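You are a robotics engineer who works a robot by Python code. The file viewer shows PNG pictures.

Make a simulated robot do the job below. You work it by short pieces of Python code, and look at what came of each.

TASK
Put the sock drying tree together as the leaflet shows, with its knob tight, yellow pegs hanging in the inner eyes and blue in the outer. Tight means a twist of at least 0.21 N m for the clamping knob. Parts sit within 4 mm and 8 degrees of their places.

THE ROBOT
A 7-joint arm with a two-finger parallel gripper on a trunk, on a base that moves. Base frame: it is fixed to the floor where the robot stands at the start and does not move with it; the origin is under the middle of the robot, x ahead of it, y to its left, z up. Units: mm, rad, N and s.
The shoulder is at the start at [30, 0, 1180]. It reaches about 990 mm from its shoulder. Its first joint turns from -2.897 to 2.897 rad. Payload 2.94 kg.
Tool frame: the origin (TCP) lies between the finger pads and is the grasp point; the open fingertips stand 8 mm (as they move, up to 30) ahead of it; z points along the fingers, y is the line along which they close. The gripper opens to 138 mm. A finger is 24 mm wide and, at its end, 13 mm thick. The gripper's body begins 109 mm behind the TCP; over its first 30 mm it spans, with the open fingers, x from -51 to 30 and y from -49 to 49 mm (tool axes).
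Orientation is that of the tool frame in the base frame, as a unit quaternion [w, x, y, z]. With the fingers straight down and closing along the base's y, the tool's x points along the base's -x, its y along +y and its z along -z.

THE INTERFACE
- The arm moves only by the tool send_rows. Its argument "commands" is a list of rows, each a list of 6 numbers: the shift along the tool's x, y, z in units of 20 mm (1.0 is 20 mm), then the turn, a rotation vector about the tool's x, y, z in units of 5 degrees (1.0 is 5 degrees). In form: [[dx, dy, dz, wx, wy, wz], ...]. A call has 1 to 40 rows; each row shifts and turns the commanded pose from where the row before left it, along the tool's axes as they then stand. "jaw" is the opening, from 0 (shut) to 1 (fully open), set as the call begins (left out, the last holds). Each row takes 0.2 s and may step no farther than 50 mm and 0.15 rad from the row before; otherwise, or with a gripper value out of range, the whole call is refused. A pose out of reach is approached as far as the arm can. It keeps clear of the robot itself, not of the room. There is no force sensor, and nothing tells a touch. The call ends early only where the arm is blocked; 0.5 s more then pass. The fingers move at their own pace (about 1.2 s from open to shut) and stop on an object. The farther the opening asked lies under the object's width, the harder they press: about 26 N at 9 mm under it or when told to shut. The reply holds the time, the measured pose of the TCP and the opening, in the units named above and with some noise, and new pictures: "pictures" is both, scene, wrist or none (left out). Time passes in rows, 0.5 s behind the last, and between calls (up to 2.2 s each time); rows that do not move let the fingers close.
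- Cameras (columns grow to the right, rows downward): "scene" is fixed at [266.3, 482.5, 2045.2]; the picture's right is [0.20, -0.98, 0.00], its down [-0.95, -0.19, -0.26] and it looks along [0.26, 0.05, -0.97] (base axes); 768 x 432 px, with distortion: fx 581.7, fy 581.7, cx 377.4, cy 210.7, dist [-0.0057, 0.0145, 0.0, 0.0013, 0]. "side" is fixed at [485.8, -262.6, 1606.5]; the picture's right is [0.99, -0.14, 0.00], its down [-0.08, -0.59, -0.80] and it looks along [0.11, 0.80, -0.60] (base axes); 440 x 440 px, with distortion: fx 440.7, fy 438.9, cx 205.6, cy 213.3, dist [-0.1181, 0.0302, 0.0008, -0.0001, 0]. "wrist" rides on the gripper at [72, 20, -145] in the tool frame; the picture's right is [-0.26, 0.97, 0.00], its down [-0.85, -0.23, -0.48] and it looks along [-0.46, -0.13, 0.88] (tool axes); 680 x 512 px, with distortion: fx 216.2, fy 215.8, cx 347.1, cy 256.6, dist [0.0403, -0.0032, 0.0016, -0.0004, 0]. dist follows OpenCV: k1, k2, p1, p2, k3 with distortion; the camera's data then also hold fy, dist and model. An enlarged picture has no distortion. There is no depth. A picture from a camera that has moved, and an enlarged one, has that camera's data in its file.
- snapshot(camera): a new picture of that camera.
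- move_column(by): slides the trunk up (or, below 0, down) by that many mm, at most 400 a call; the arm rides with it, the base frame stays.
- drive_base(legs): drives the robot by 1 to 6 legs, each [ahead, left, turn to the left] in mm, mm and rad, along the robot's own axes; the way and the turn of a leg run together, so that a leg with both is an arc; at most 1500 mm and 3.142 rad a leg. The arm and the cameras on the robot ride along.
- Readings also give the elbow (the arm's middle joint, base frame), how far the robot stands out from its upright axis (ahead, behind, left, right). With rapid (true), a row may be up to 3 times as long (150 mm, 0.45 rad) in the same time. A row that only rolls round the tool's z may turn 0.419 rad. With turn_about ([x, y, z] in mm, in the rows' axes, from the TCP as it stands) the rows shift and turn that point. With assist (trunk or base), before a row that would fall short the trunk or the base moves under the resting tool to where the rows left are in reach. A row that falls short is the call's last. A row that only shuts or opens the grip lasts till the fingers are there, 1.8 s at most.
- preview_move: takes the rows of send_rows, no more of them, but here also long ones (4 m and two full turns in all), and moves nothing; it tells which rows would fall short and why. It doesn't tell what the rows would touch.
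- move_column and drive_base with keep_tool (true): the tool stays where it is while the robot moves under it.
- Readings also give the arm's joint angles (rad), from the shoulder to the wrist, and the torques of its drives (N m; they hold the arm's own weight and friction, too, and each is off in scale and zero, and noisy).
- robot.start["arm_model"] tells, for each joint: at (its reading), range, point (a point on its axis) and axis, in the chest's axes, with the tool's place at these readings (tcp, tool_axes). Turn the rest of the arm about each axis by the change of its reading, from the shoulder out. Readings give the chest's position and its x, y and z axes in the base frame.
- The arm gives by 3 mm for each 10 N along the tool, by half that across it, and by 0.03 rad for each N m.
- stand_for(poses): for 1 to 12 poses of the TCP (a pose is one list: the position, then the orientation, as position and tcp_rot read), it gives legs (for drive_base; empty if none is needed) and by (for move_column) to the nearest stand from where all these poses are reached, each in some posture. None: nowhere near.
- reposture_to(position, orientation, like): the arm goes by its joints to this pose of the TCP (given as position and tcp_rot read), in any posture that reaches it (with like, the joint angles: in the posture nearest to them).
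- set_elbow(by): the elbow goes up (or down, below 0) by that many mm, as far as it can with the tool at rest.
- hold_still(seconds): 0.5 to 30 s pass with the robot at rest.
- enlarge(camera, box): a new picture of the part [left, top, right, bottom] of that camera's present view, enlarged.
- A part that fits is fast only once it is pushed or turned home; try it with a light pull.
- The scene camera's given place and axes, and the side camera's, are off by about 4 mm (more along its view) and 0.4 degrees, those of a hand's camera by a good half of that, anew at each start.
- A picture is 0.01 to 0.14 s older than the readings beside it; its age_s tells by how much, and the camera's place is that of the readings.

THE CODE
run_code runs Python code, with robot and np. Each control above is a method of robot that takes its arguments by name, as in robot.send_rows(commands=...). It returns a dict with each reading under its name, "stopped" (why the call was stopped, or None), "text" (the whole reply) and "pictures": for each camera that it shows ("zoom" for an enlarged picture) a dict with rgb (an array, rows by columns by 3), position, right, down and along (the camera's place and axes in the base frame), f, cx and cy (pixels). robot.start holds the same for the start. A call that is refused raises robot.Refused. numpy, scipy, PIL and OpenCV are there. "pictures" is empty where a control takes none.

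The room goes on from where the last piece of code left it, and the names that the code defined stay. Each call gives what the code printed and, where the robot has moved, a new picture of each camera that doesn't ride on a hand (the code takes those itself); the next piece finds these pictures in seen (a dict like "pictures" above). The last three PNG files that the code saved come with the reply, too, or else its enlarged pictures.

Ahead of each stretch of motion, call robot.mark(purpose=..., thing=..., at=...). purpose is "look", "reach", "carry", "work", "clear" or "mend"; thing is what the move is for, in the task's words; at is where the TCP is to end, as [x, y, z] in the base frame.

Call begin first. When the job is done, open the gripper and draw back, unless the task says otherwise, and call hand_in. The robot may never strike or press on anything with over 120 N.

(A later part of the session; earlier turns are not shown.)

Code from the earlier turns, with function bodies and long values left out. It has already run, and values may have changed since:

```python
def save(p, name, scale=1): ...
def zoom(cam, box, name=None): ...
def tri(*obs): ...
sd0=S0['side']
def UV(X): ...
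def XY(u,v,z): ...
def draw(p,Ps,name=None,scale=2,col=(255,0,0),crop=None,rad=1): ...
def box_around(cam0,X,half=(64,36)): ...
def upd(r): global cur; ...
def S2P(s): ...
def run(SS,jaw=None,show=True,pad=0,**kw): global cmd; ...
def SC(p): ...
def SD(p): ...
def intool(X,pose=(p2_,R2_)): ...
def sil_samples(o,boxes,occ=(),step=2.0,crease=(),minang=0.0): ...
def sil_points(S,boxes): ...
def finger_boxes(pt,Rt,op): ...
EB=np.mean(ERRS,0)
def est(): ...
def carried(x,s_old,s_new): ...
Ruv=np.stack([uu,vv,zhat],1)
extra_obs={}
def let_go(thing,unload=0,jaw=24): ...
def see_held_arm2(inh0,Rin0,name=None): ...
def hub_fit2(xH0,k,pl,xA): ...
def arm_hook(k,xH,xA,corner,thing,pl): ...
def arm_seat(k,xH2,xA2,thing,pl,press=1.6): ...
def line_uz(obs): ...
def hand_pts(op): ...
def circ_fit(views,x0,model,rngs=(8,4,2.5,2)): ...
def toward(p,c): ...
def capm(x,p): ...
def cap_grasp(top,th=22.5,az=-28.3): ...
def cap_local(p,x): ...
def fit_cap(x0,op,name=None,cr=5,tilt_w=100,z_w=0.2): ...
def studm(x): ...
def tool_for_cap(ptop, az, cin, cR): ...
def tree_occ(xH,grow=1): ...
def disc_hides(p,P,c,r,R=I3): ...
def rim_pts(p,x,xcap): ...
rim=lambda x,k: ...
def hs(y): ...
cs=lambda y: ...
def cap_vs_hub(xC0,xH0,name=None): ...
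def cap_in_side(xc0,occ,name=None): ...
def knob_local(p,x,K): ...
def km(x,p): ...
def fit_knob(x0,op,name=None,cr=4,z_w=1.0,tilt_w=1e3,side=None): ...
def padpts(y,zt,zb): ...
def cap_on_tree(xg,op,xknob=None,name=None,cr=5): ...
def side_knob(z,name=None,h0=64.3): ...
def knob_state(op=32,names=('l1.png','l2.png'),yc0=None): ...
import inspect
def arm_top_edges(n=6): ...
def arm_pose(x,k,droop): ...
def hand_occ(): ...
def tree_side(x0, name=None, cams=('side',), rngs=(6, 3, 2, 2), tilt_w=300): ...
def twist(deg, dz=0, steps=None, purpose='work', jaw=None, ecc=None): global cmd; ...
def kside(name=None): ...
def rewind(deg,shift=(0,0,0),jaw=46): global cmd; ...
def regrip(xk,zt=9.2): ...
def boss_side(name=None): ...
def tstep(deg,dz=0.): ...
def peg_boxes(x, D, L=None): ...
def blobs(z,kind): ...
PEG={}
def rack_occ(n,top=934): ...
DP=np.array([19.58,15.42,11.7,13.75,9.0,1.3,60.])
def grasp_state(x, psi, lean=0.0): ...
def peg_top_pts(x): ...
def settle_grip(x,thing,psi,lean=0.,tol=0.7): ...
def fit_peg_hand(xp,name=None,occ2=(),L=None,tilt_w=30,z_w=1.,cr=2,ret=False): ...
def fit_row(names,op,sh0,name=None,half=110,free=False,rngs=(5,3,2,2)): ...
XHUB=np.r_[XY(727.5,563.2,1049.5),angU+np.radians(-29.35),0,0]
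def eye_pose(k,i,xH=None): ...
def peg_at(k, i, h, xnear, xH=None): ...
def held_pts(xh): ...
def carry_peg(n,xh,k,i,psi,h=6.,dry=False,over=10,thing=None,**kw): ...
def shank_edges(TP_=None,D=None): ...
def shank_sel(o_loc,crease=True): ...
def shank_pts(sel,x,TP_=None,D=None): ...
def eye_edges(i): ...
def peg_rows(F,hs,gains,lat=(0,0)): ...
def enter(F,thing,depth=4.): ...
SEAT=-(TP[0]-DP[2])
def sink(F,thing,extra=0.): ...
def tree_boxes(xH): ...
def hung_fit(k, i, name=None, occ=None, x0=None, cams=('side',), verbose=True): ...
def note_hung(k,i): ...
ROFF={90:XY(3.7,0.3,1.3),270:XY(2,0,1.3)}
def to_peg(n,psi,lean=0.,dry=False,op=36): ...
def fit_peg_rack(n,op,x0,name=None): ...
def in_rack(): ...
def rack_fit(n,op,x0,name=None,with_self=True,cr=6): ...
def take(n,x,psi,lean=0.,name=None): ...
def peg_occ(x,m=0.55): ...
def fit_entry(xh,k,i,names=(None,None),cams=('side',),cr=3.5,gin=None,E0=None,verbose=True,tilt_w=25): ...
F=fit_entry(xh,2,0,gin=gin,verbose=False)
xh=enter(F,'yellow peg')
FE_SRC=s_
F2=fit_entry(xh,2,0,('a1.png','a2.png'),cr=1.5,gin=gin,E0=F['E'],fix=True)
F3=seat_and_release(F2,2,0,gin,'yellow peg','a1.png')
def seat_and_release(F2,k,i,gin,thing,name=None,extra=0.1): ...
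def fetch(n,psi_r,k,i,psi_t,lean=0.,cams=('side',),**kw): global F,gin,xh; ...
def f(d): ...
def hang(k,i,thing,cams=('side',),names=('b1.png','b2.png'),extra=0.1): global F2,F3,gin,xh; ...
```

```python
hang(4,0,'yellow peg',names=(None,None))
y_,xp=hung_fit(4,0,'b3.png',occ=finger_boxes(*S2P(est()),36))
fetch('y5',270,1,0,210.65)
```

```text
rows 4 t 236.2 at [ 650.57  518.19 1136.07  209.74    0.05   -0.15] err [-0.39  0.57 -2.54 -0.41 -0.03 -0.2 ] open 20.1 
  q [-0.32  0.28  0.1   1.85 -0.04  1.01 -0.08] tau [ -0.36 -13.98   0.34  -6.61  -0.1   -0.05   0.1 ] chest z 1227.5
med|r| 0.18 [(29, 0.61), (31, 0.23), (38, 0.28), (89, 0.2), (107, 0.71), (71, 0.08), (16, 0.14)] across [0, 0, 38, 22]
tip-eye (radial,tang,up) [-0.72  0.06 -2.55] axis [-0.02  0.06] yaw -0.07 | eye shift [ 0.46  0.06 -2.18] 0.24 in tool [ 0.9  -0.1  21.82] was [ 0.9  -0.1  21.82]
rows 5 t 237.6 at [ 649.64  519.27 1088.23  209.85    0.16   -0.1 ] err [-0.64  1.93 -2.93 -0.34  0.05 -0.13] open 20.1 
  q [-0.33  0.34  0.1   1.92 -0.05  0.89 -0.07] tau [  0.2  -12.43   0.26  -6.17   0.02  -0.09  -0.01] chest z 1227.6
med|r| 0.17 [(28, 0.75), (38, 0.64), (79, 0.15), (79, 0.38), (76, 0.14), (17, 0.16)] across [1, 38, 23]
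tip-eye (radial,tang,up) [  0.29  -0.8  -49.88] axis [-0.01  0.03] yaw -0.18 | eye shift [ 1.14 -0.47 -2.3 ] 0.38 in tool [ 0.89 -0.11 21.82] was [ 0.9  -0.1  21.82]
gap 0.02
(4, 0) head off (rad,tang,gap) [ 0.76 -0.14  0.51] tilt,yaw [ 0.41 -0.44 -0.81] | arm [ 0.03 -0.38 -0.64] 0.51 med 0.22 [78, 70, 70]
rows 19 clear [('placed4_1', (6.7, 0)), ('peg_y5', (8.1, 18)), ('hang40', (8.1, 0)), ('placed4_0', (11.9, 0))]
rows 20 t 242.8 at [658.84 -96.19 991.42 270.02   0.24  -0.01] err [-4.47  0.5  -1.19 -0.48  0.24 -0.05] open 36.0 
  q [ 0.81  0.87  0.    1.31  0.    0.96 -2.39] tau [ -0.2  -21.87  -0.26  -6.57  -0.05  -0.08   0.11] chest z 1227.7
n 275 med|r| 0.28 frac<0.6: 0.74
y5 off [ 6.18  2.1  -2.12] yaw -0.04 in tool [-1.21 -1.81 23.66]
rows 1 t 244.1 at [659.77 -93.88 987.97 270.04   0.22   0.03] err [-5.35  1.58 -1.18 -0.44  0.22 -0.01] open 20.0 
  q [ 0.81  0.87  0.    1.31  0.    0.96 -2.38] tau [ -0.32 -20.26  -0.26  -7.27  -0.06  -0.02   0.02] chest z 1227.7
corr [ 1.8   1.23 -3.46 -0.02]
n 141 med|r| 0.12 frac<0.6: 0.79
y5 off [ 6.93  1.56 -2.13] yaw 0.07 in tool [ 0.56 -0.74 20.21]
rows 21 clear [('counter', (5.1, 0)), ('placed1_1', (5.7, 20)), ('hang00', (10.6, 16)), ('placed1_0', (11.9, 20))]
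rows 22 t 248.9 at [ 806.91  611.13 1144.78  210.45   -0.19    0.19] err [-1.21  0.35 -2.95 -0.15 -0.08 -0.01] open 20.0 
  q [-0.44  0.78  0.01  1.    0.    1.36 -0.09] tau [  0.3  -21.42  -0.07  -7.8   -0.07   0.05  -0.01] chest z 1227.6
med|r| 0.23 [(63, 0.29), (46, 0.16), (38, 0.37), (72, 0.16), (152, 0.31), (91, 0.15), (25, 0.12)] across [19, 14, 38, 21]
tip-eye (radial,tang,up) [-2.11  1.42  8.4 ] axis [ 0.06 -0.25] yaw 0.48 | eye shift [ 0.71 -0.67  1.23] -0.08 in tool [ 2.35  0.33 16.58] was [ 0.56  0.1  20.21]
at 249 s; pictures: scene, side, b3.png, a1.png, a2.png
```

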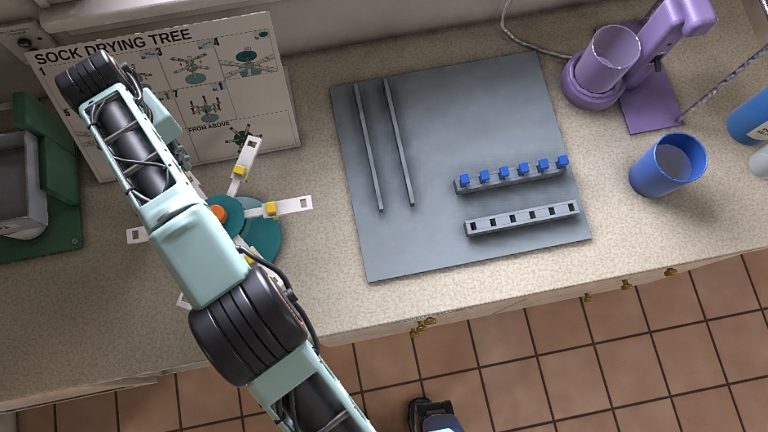

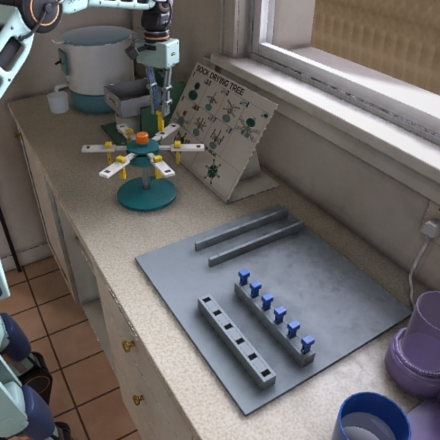

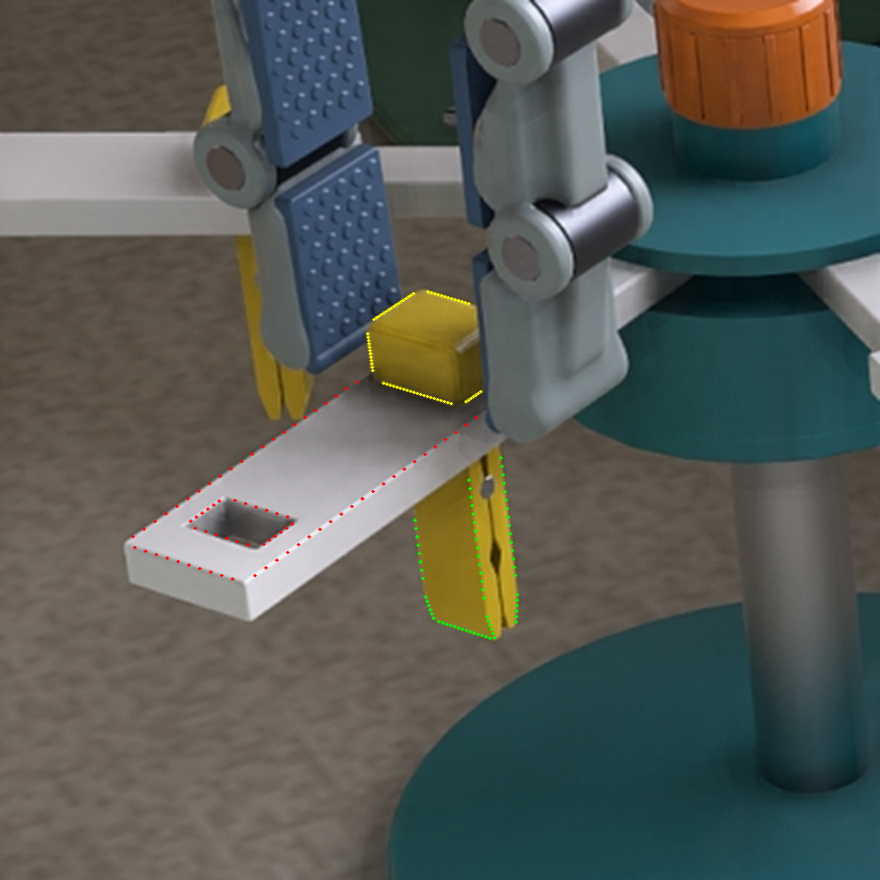

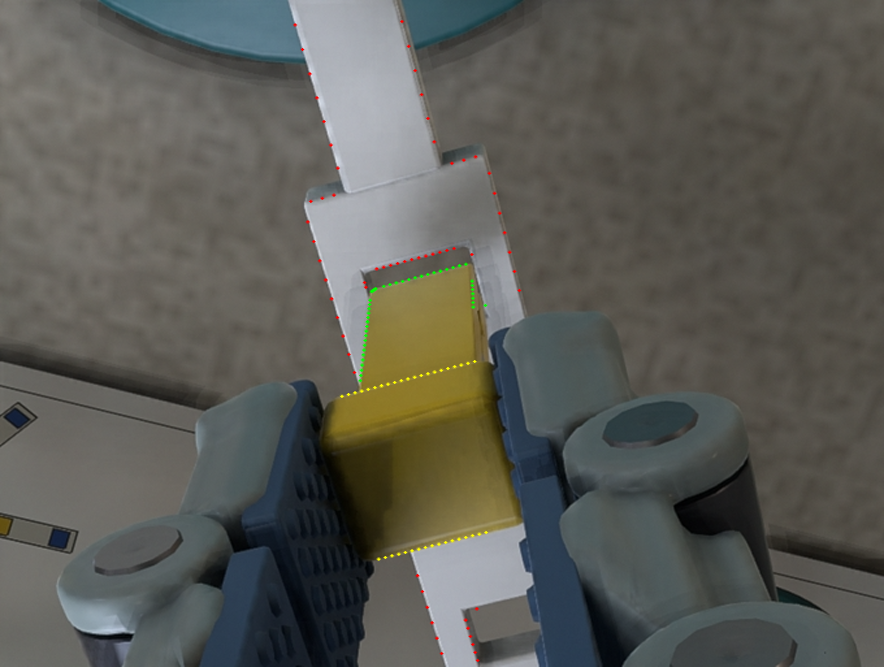

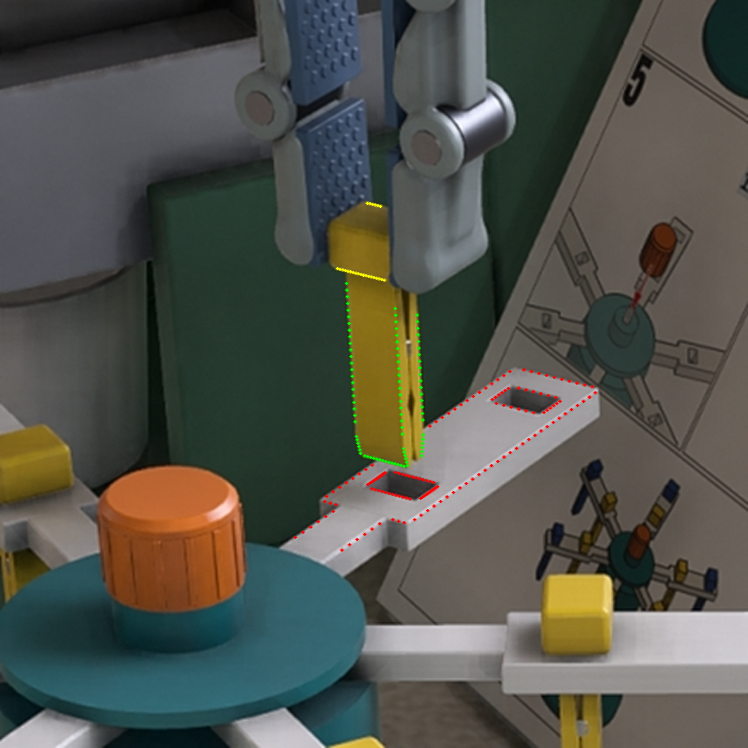

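```python
F=fit_entry(F['x'],1,0,gin=np.array([2.3,0.1,16.6]))
def show_tips(F,name):
    y=F['y']; x=F['x'].copy(); x[:3]+=y[10:13]; pt,Rt=S2P(est()); pt=pt+y[10:13]
    z=SD(zoom('side',box_around(sd0,x[:3]-[0,0,6],(13,13))))
    P=np.vstack([pt+np.array([[xx,s*cur['op']/2,29.6] for xx in np.linspace(-11,11,23)])@Rt.T for s in (1,-1)])
    hb=peg_boxes(x,DP)[:1]; draw(z,[P,sil_points(sil_samples(np.array(z['position']),hb,(),0.9),hb)[0]],name,scale=2.2,rad=1.5)
show_tips(F,'a1.png')
```

```text
med|r| 0.22 [(63, 0.31), (46, 0.15), (38, 0.34), (72, 0.16), (152, 0.32), (91, 0.15), (25, 0.13)] across [19, 14, 38, 21]
tip-eye (radial,tang,up) [-2.11  1.42  8.41] axis [ 0.07 -0.25] yaw 0.55 | eye shift [ 0.7  -0.67  1.25] -0.08 in tool [ 2.34  0.32 16.57] was [ 2.3  0.1 16.6]
at 249 s; pictures: a1.png
```

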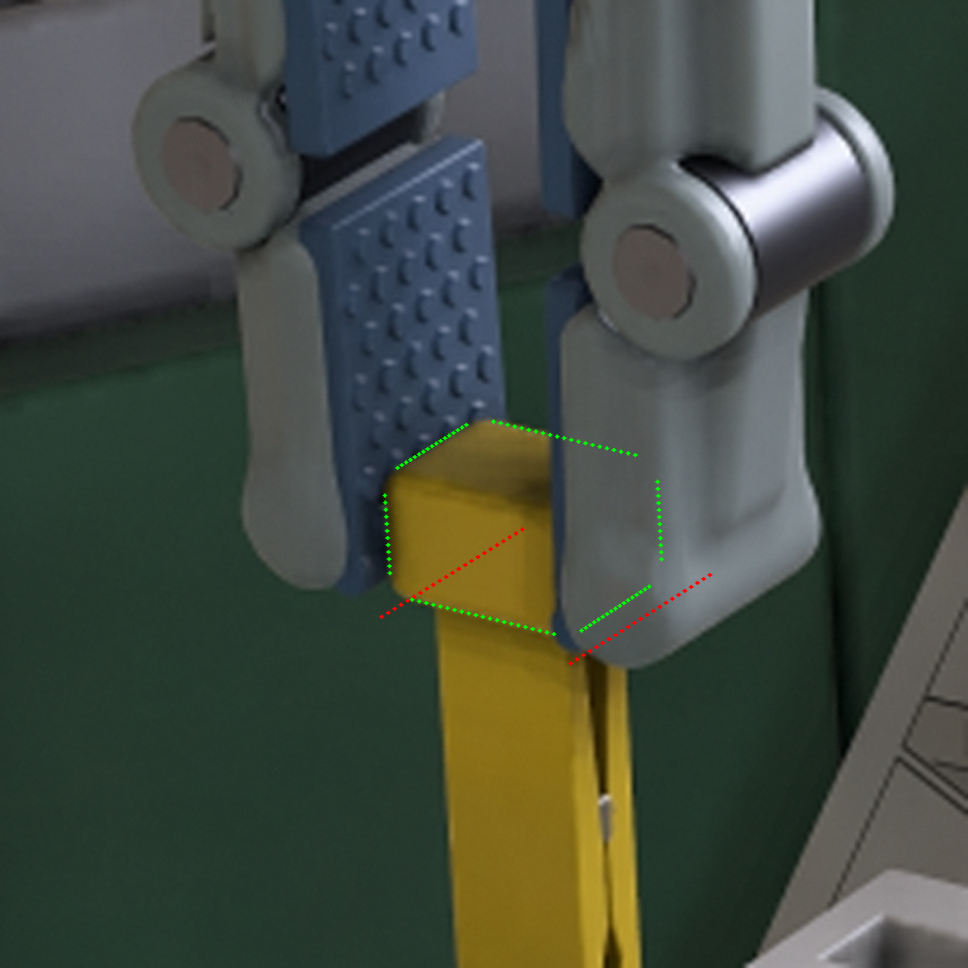

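```python
s_=FE_SRC.replace("return np.concatenate([((proj(z,f(y)[0])-e)*n).sum(1)[g] for z,f,e,n,g in obs]+[(it-gin)*([60,60,60] if fix else [0.5,0.5,2])","return np.concatenate([((proj(z,f(y)[0])-e)*n).sum(1)[g] for z,f,e,n,g in obs]+[np.tile((it-gin)[2]*zw_/10,100),(it-gin)*([60,60,60] if fix else [0.5,0.5,2])").replace("fix=False)","fix=False,zw_=3.)").replace("r=res(y); x=y[4:10]","r=res(y)[:sum(int(o[4].sum()) for o in obs)]; x=y[4:10]")
FE_SRC2=s_; exec(s_)
x0=F['x'].copy()
for zz,w in ((19.2,3.),(19.2,20.),(21,20.)):
    pt,Rt=S2P(est()); xs=x0.copy(); g=np.array([2.34-(zz-16.57)*0.44,0.1,zz]); xs[:3]=pt+Rt@g
    F=fit_entry(xs,1,0,gin=g,zw_=w)
```

```text
med|r| 0.21 [(62, 0.3), (54, 0.09), (38, 0.21), (72, 0.15), (152, 0.43), (93, 0.12), (21, 0.12)] across [19, 14, 38, 21]
tip-eye (radial,tang,up) [-1.97  1.34  8.15] axis [ 0.52 -0.28] yaw 0.36 | eye shift [ 1.38 -0.6  -0.99] -0.13 in tool [ 1.08 -0.07 19.06] was [ 1.18  0.1  19.2 ]
med|r| 0.22 [(63, 0.27), (53, 0.2), (38, 0.29), (72, 0.15), (152, 0.38), (93, 0.16), (21, 0.11)] across [19, 14, 38, 21]
tip-eye (radial,tang,up) [-2.    1.46  8.25] axis [ 0.2  -0.35] yaw 0.42 | eye shift [ 1.45 -0.59 -1.23] -0.13 in tool [ 1.4  -0.06 19.2 ] was [ 1.18  0.1  19.2 ]
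med|r| 0.22 [(65, 0.28), (54, 0.13), (34, 0.31), (72, 0.17), (152, 0.42), (95, 0.13), (20, 0.1)] across [19, 14, 34, 21]
tip-eye (radial,tang,up) [-1.96  1.33  8.14] axis [ 0.29 -0.17] yaw 0.79 | eye shift [ 1.97 -0.52 -2.93] -0.16 in tool [ 0.76 -0.21 21.  ] was [ 0.39  0.1  21.  ]
at 249 s; pictures: 884_zoom.png, 885_zoom.png, 886_zoom.png
```

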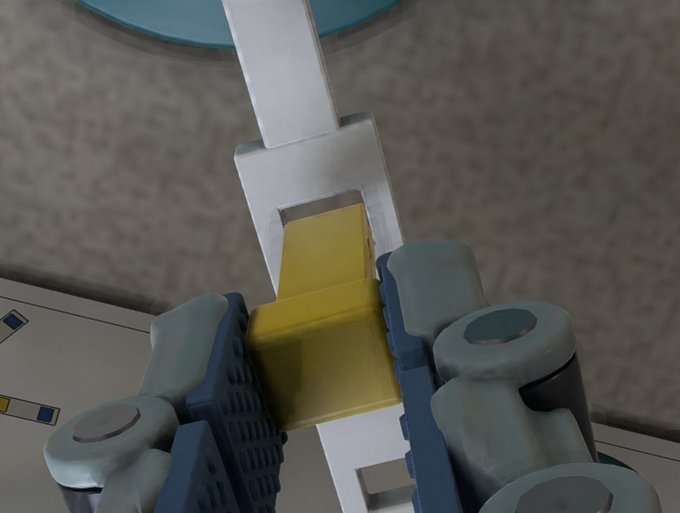

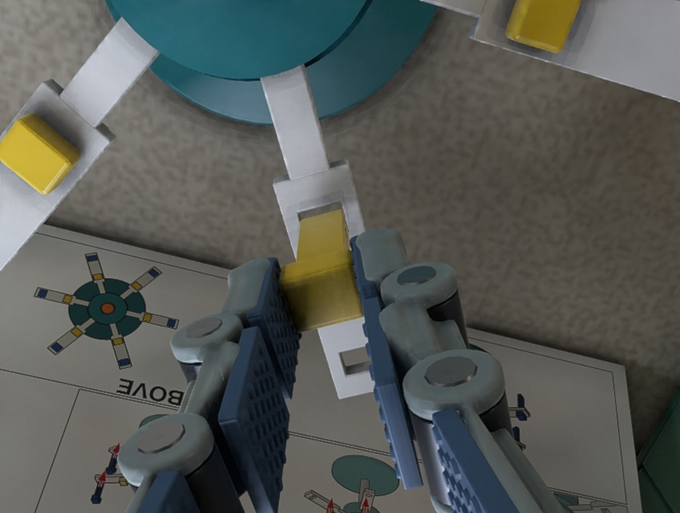

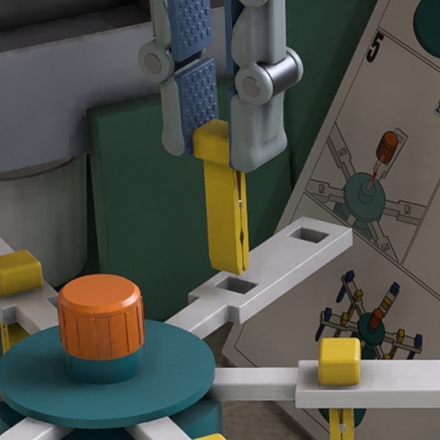

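```python
pt,Rt=S2P(est()); xs=x0.copy(); gin=np.array([1.2,0.1,19.2]); xs[:3]=pt+Rt@gin
F=fit_entry(xs,1,0,gin=gin,zw_=10,verbose=False)
def align(k,i,thing,h=3.6,cams=('side',)):
    global F,xh,gin
    gin=intool(F['x'][:3],S2P(est())); h0=F['rel'][2]
    SS=peg_rows(F,[(h0+h)/2,h] if h0-h>3 else [h],[0.8,0.8]); e=est()
    robot.mark(purpose='carry',thing=thing,at=[float(v) for v in S2P(SS[-1]+EB)[0]])
    run(SS,show=False); xh=carried(F['x'],e,est())
    F=fit_entry(xh,k,i,('a1.png','a2.png'),cr=1.5,gin=gin,E0=F['E'],cams=cams,zw_=10,tilt_w=100)
def hang(k,i,thing,cams=('side',),names=('b1.png','b2.png'),extra=0.1):
    global xh,gin,F2,F3
    if F['med']>0.5 or F['nac'][0]<6 or not 1.5<F['rel'][2]<11: raise RuntimeError('fit doubtful')
    if np.hypot(*F['rel'][:2])>1.7:
        align(k,i,thing,cams=cams)
        if F['med']>0.5 or F['nac'][0]<6 or not 1.2<F['rel'][2]<11 or np.hypot(*F['rel'][:2])>1.7: raise RuntimeError('fit doubtful')
    gin=intool(F['x'][:3],S2P(est()))
    xh=enter(F,thing,depth=4.0 if i==0 else 3.5)
    F2=fit_entry(xh,k,i,names,cr=1.5,gin=gin,E0=F['E'],fix=True,cams=cams)
    if F2['rel'][2]>-2.0 or F2['med']>0.6: raise RuntimeError('not entered')
    F3=seat_and_release(F2,k,i,gin,thing,extra=extra)
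def enter(F,thing,depth=4.):
    h0=F['rel'][2]; lat=np.hypot(*F['rel'][:2])
    hs=[max(min(h0-2.5,3.5),min(2.2,h0)),0.3,-depth*0.6,-depth] if lat>0.6 else [max(min(h0-4,2.0),1.0),-depth*0.5,-depth]
    SS=peg_rows(F,hs,[0.8]*len(hs)); e=est()
    robot.mark(purpose='carry',thing=thing,at=[float(v) for v in S2P(SS[-1]+EB)[0]])
    run(SS); return carried(F['x'],e,est())
hang(1,0,'yellow peg',names=(None,'b2.png'))
y_,xp=hung_fit(1,0,'b3.png',occ=finger_boxes(*S2P(est()),36))
```

```text
med|r| 0.20 [(68, 0.39), (54, 0.29), (38, 0.41), (74, 0.19), (139, 0.22), (93, 0.09), (21, 0.15)] across [18, 14, 38, 18]
tip-eye (radial,tang,up) [-0.33 -0.94  4.39] axis [0.03 0.02] yaw 0.23 | eye shift [ 1.36  0.28 -2.02] 0.06 in tool [ 1.37 -0.1  19.2 ] was [ 1.4  -0.05 19.19]
rows 4 t 250.9 at [ 809.02  610.99 1132.97  210.12    0.15    0.06] err [-0.97 -0.69 -1.73  0.07 -0.02 -0.02] open 20.0 
  q [-0.47  0.79 -0.04  1.03  0.03  1.32 -0.1 ] tau [  0.08 -21.51  -0.84  -7.94  -0.14   0.15   0.1 ] chest z 1226.3
med|r| 0.29 [(45, 0.36), (31, 0.55), (38, 0.65), (57, 0.2), (102, 0.45), (67, 0.11), (21, 0.13)] across [7, 0, 38, 9]
tip-eye (radial,tang,up) [ 0.5   0.3  -3.75] axis [0.01 0.01] yaw 0.27 | eye shift [ 1.13 -0.21 -2.27] -0.17 in tool [ 1.31 -0.1  19.19] was [ 1.37 -0.1  19.2 ]
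rows 5 t 252.0 at [ 807.98  611.12 1086.95  209.56    0.34    0.15] err [-1.73 -0.04 -1.5  -0.35  0.17  0.07] open 20.0 
  q [-0.47  0.82 -0.03  1.1   0.03  1.22 -0.09] tau [ -0.17 -20.07  -0.03  -7.21  -0.11  -0.11   0.1 ] chest z 1226.5
med|r| 0.32 [(25, 0.79), (38, 0.63), (53, 0.28), (51, 0.5), (27, 0.11), (21, 0.11)] across [6, 38, 14]
tip-eye (radial,tang,up) [  0.15   0.15 -49.61] axis [0.   0.01] yaw -0.18 | eye shift [ 1.11 -0.39 -2.66] 0.15 in tool [ 1.28 -0.1  19.19] was [ 1.37 -0.1  19.2 ]
gap 0.29
(1, 0) head off (rad,tang,gap) [-0.01  1.09 -0.48] tilt,yaw [-0.79  1.02 -1.17] | arm [ 1.21 -0.2  -0.01] 0.50 med 0.22 [32, 25, 79]
at 253 s; pictures: scene, side, a2.png, b2.png, b3.png
```

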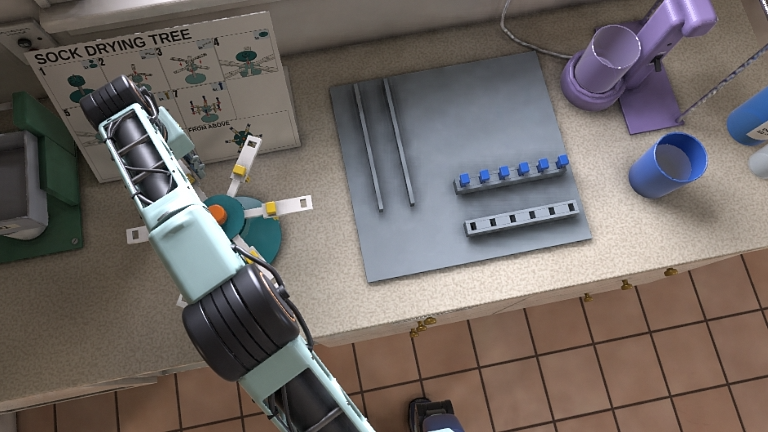

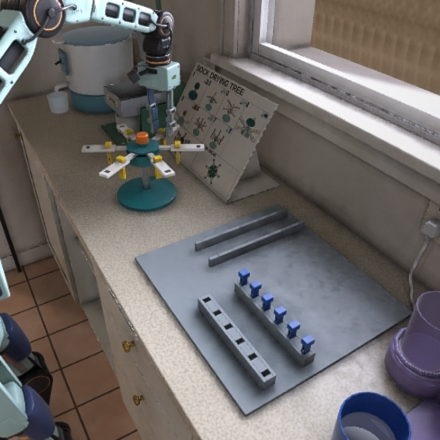

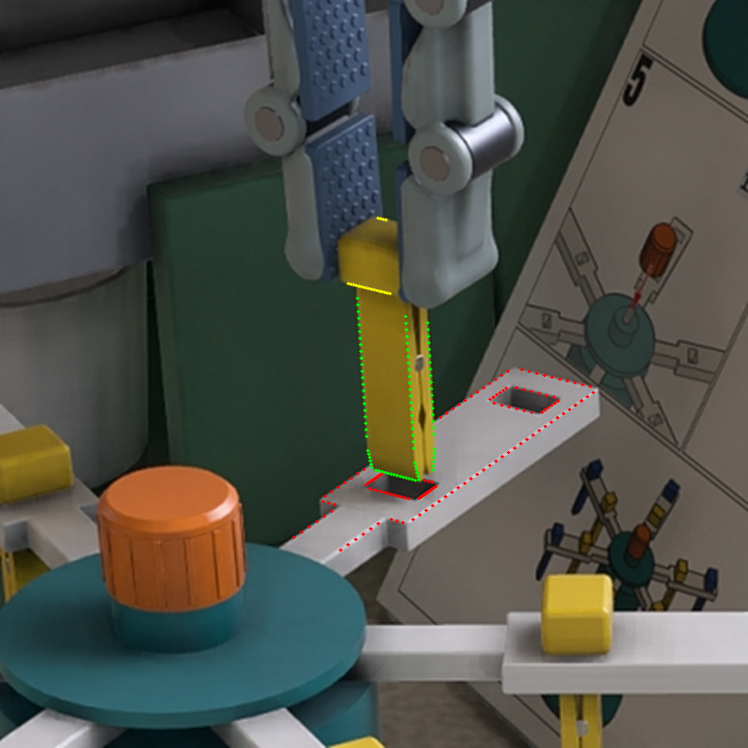

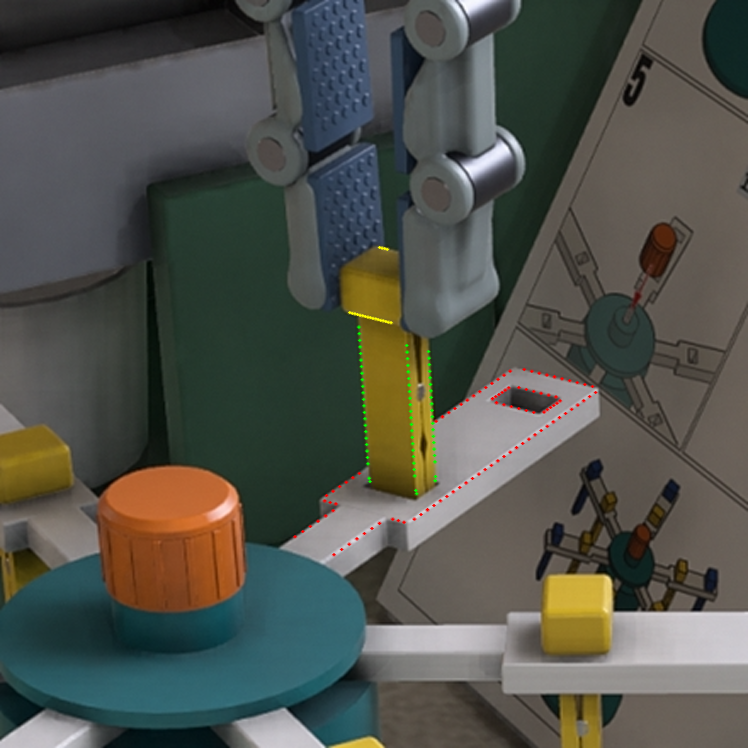

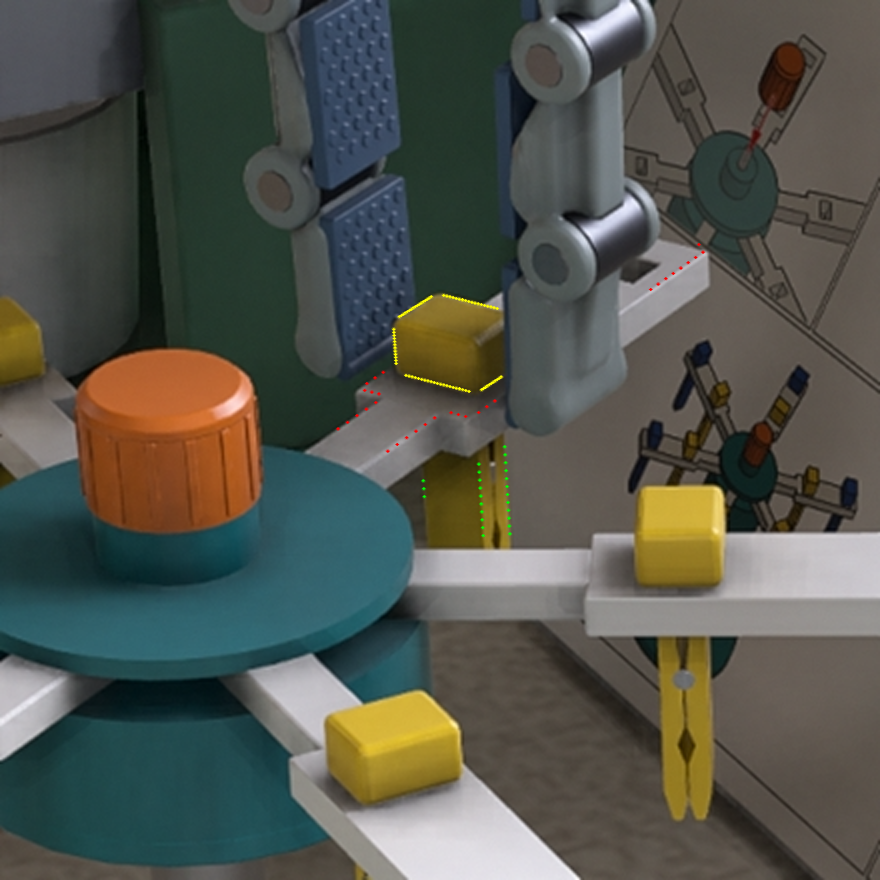

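```python
za=SC(zoom('scene',[0,70,200,290])); save(za,'a1.png',1.6)
zb=SD(zoom('side',[80,0,220,160])); save(zb,'a2.png',1.8)
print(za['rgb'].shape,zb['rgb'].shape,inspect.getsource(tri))
```

```text
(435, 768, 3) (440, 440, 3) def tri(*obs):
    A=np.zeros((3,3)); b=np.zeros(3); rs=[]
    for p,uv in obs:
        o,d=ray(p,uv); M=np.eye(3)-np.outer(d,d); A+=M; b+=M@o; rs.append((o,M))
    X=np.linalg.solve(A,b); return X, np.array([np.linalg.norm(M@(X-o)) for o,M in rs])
at 253 s; pictures: a1.png, a2.png
```

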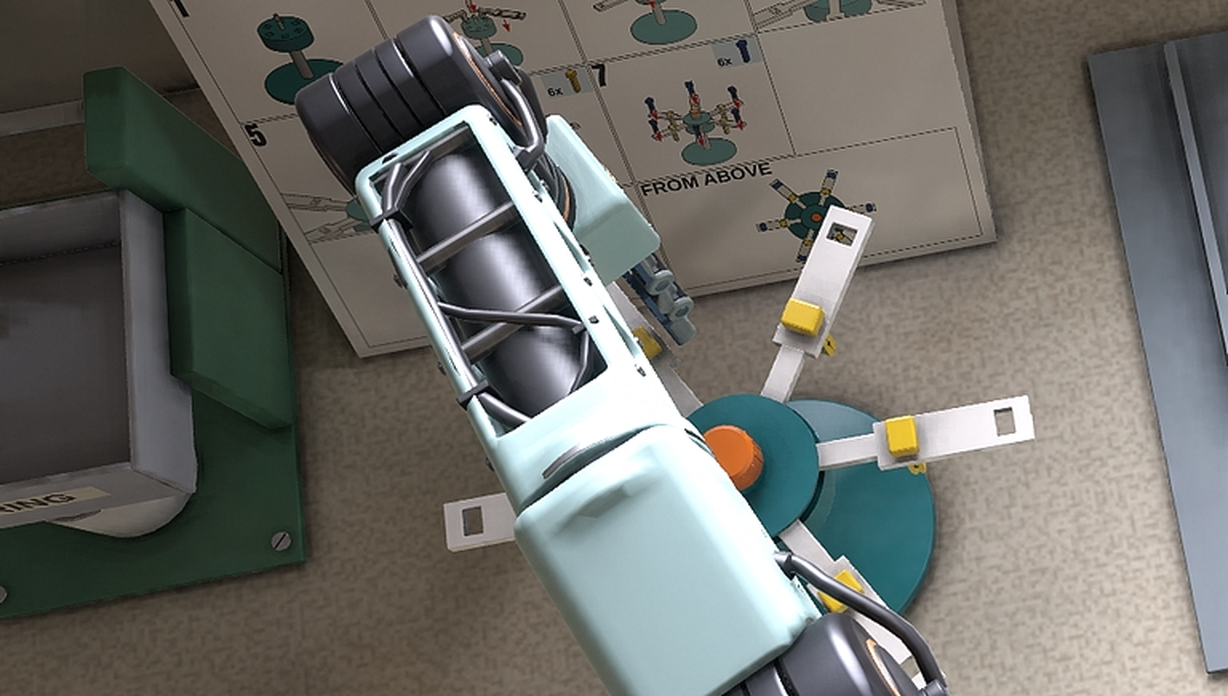

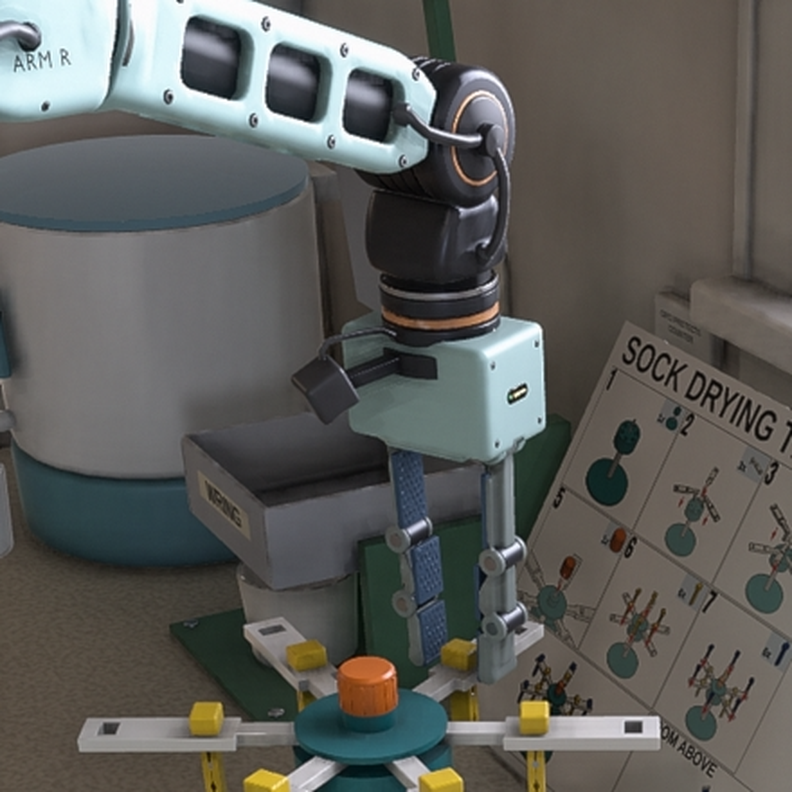

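```python
X,e_=tri((za,np.array([131,463])/1.6),(zb,np.array([263,505])/1.8)); print(UV(X),e_)
extra_obs['wringer']=(XY(UV(X)[0]+130,UV(X)[1]+70,UV(X)[2]-80),Ruv,[140,100,100])
for n in in_rack(): 
    c,R,h=extra_obs['peg_'+n]; extra_obs['peg_'+n]=(PEG[n][:3]+XY(5,1,1.5)-[0,0,17],R,h)
ROFF[270]=XY(5,1,1.0)
x=to_peg('b0',270,lean=6)
x=rack_fit('b0',36,x,'a1.png')
save(zoom('side',box_around(sd0,PEG['b0'][:3],(24,24))),'a2.png',2)
```

```text
[ 791.02  893.37 1061.94] [0.74 0.74]
rows 17 clear [('placed1_1', (4.6, 0)), ('hang10', (7.1, 1)), ('peg_b0', (8.2, 16)), ('placed1_0', (12.0, 0))]
rows 18 t 256.9 at [749.78 103.43 990.79 270.12   0.1    5.88] err [-2.72  1.23 -2.19 -0.37  0.14 -0.16] open 35.7 
  q [ 0.56  0.8   0.12  1.46  0.    0.94 -2.05] tau [ -0.03 -20.44   0.82  -6.98   0.     0.21   0.06] chest z 1228.1
n 389 med|r| 0.36 frac<0.6: 0.72
b0 off [3.24 1.1  0.02] yaw 0.09 in tool [-0.49  1.76 22.06]
at 257 s; pictures: scene, side, a1.png, a2.png
```

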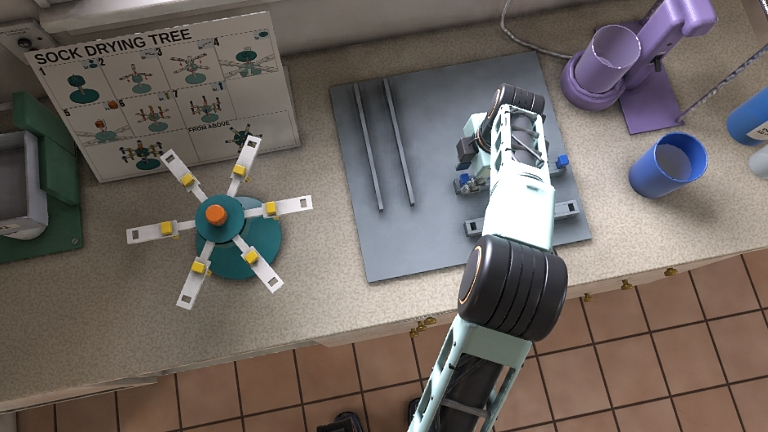

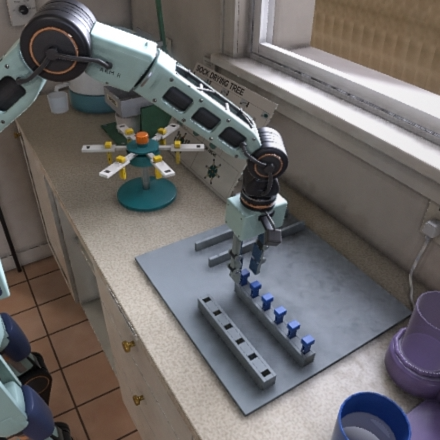

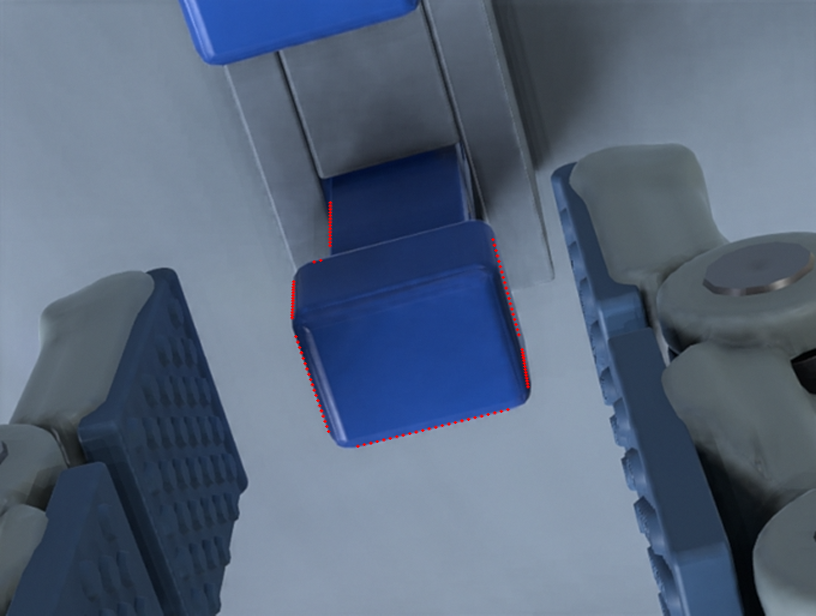

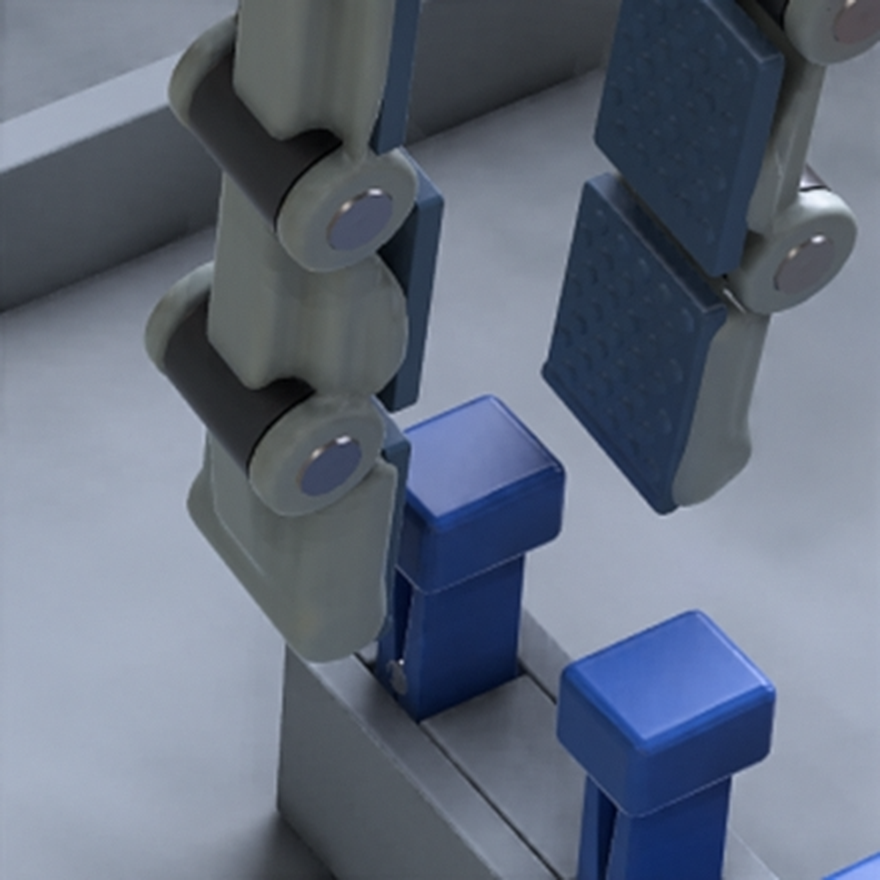

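```python
xh=take('b0',x,270,6); gin=intool(xh[:3],S2P(est()))
XHUB[2]=1049.3
xh=carry_peg('b0',xh,1,1,210.65)
F=fit_entry(xh,1,1,('a1.png','a2.png'),gin=gin)
```

```text
n 391 med|r| 0.35 frac<0.6: 0.68
b0 off [3.23 1.07 0.05] yaw 0.10 in tool [-0.46  1.77 22.02]
rows 1 t 258.2 at [747.09 104.99 990.64 270.16  -0.02   5.95] err [-3.65  2.72 -1.39 -0.38  0.02 -0.09] open 19.9 
  q [ 0.56  0.8   0.13  1.46  0.    0.93 -2.05] tau [ -0.06 -19.9    0.42  -6.39   0.06   0.09   0.05] chest z 1228.1
corr [-1.76  0.07 -0.95  0.05]
n 195 med|r| 0.31 frac<0.6: 0.63
b0 off [2.82 0.22 0.49] yaw 0.37 in tool [ 0.32  0.43 20.55]
rows 18 clear [('placed1_1', (5.7, 17)), ('counter', (7.6, 0)), ('hang00', (11.3, 12)), ('peg_b1', (20.2, 0))]
rows 19 t 262.5 at [ 854.44  637.9  1145.15  210.04    5.01    3.43] err [ 0.07 -0.3  -2.15 -0.34 -0.06  0.2 ] open 19.9 
  q [-0.44  0.89  0.03  0.82 -0.01  1.33 -0.07] tau [  0.52 -23.04   0.    -7.47   0.03  -0.2   -0.02] chest z 1228.1
med|r| 0.29 [(61, 0.59), (67, 0.25), (37, 0.76), (97, 0.22), (113, 0.38), (94, 0.15), (21, 0.46)] across [12, 14, 37, 18]
tip-eye (radial,tang,up) [-0.55  0.24  5.82] axis [ 0.09 -0.24] yaw 0.41 | eye shift [0.37 0.26 0.01] -0.05 in tool [ 0.35  0.12 20.72] was [ 0.32  0.1  20.55]
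at 262 s; pictures: scene, side, a1.png, a2.png
```

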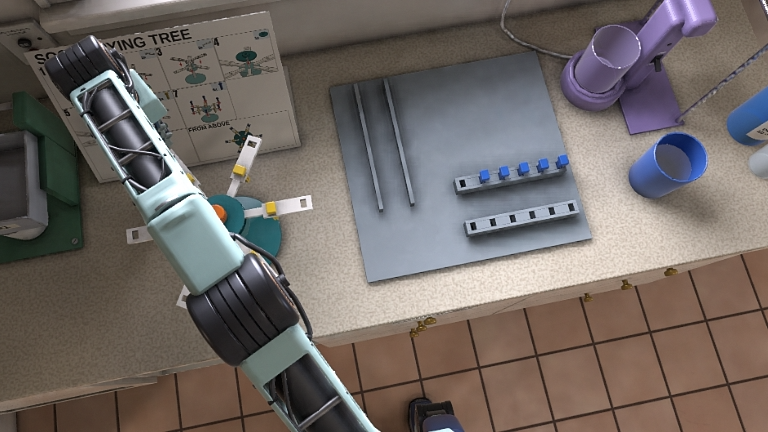

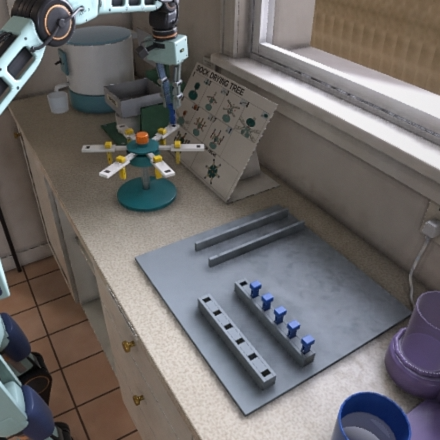

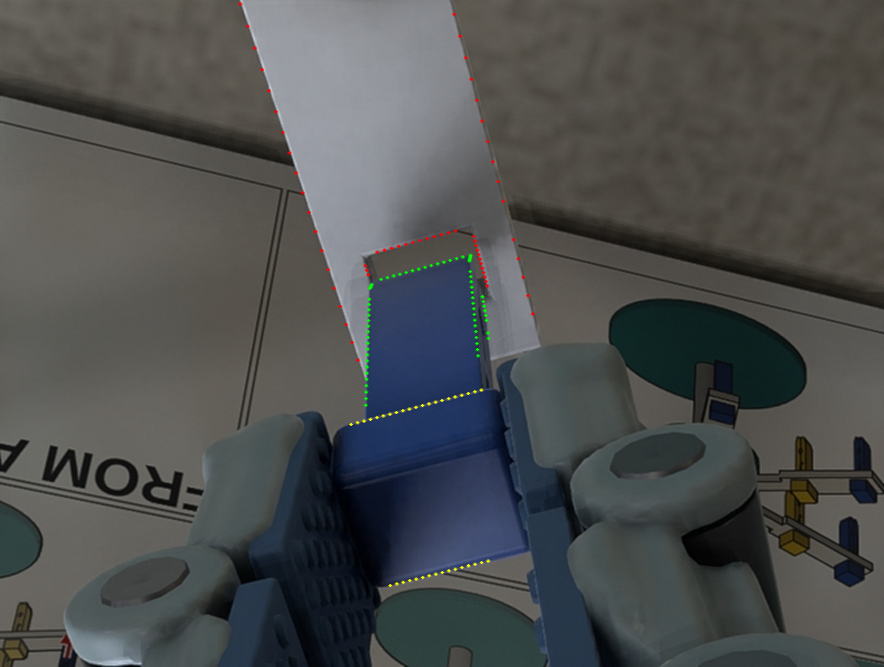

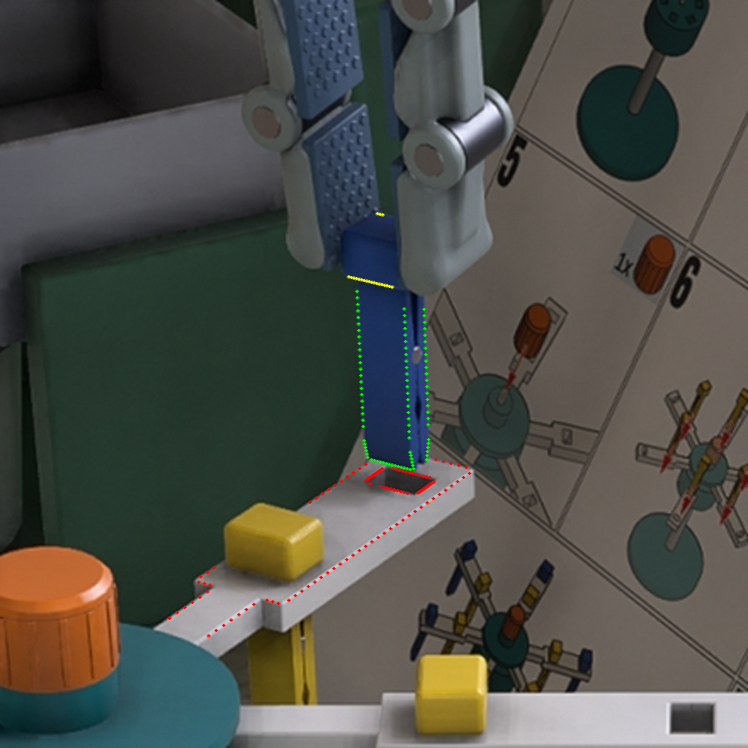

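```python
def seat_and_release(F2,k,i,gin,thing,name=None,extra=0.1):
    xh=sink(F2,thing,extra=extra)
    F3=fit_entry(xh,k,i,(None,name),cr=1.5,gin=gin,E0=F2['E'],fix=True)
    gap=F3['rel'][2]-SEAT; print('gap %.2f'%gap)
    if gap>2.6: raise RuntimeError('not down')
    let_go(thing,jaw=36); note_hung(k,i)
    return F3
hang(1,1,'blue peg',extra=-0.4)
y_,xp=hung_fit(1,1,'b3.png',occ=finger_boxes(*S2P(est()),36))
```

```text
rows 4 t 263.6 at [ 854.84  639.25 1135.44  210.06    5.36    2.71] err [ 0.12  0.77 -2.53  0.    0.12 -0.36] open 19.9 
  q [-0.45  0.9   0.02  0.83 -0.02  1.31 -0.07] tau [  0.93 -22.18   0.17  -8.25  -0.02  -0.31   0.02] chest z 1228.1
med|r| 0.34 [(33, 0.91), (42, 0.53), (37, 0.6), (65, 0.37), (67, 0.36), (68, 0.21), (21, 0.17)] across [0, 0, 37, 6]
tip-eye (radial,tang,up) [ 1.34  0.05 -3.93] axis [ 0.02 -0.05] yaw 0.30 | eye shift [-0.77 -0.45  0.44] -0.27 in tool [ 0.35  0.12 20.72] was [ 0.35  0.12 20.72]
rows 5 t 265.0 at [ 853.57  638.47 1090.57  209.58    5.35    2.62] err [ 0.01  0.69 -1.84 -0.33  0.07 -0.41] open 19.9 
  q [-0.45  0.91  0.02  0.93 -0.02  1.2  -0.06] tau [  0.54 -22.15   0.16  -7.91  -0.04   0.11   0.  ] chest z 1228.1
med|r| 0.42 [(19, 0.56), (37, 0.56), (45, 0.33), (48, 0.81), (57, 0.24), (20, 0.4)] across [0, 37, 6]
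tip-eye (radial,tang,up) [ -0.44   0.57 -49.5 ] axis [ 0.01 -0.02] yaw -0.22 | eye shift [-0.1  -0.73  0.44] 0.11 in tool [ 0.35  0.12 20.72] was [ 0.35  0.12 20.72]
gap 0.40
(1, 1) head off (rad,tang,gap) [ 0.11 -0.16  0.74] tilt,yaw [-1.1   1.47 -0.3 ] | arm [ 8.56  6.75 -5.68] 0.23 med 0.16 [43, 58, 53]
at 266 s; pictures: scene, side, b1.png, b2.png, b3.png
```

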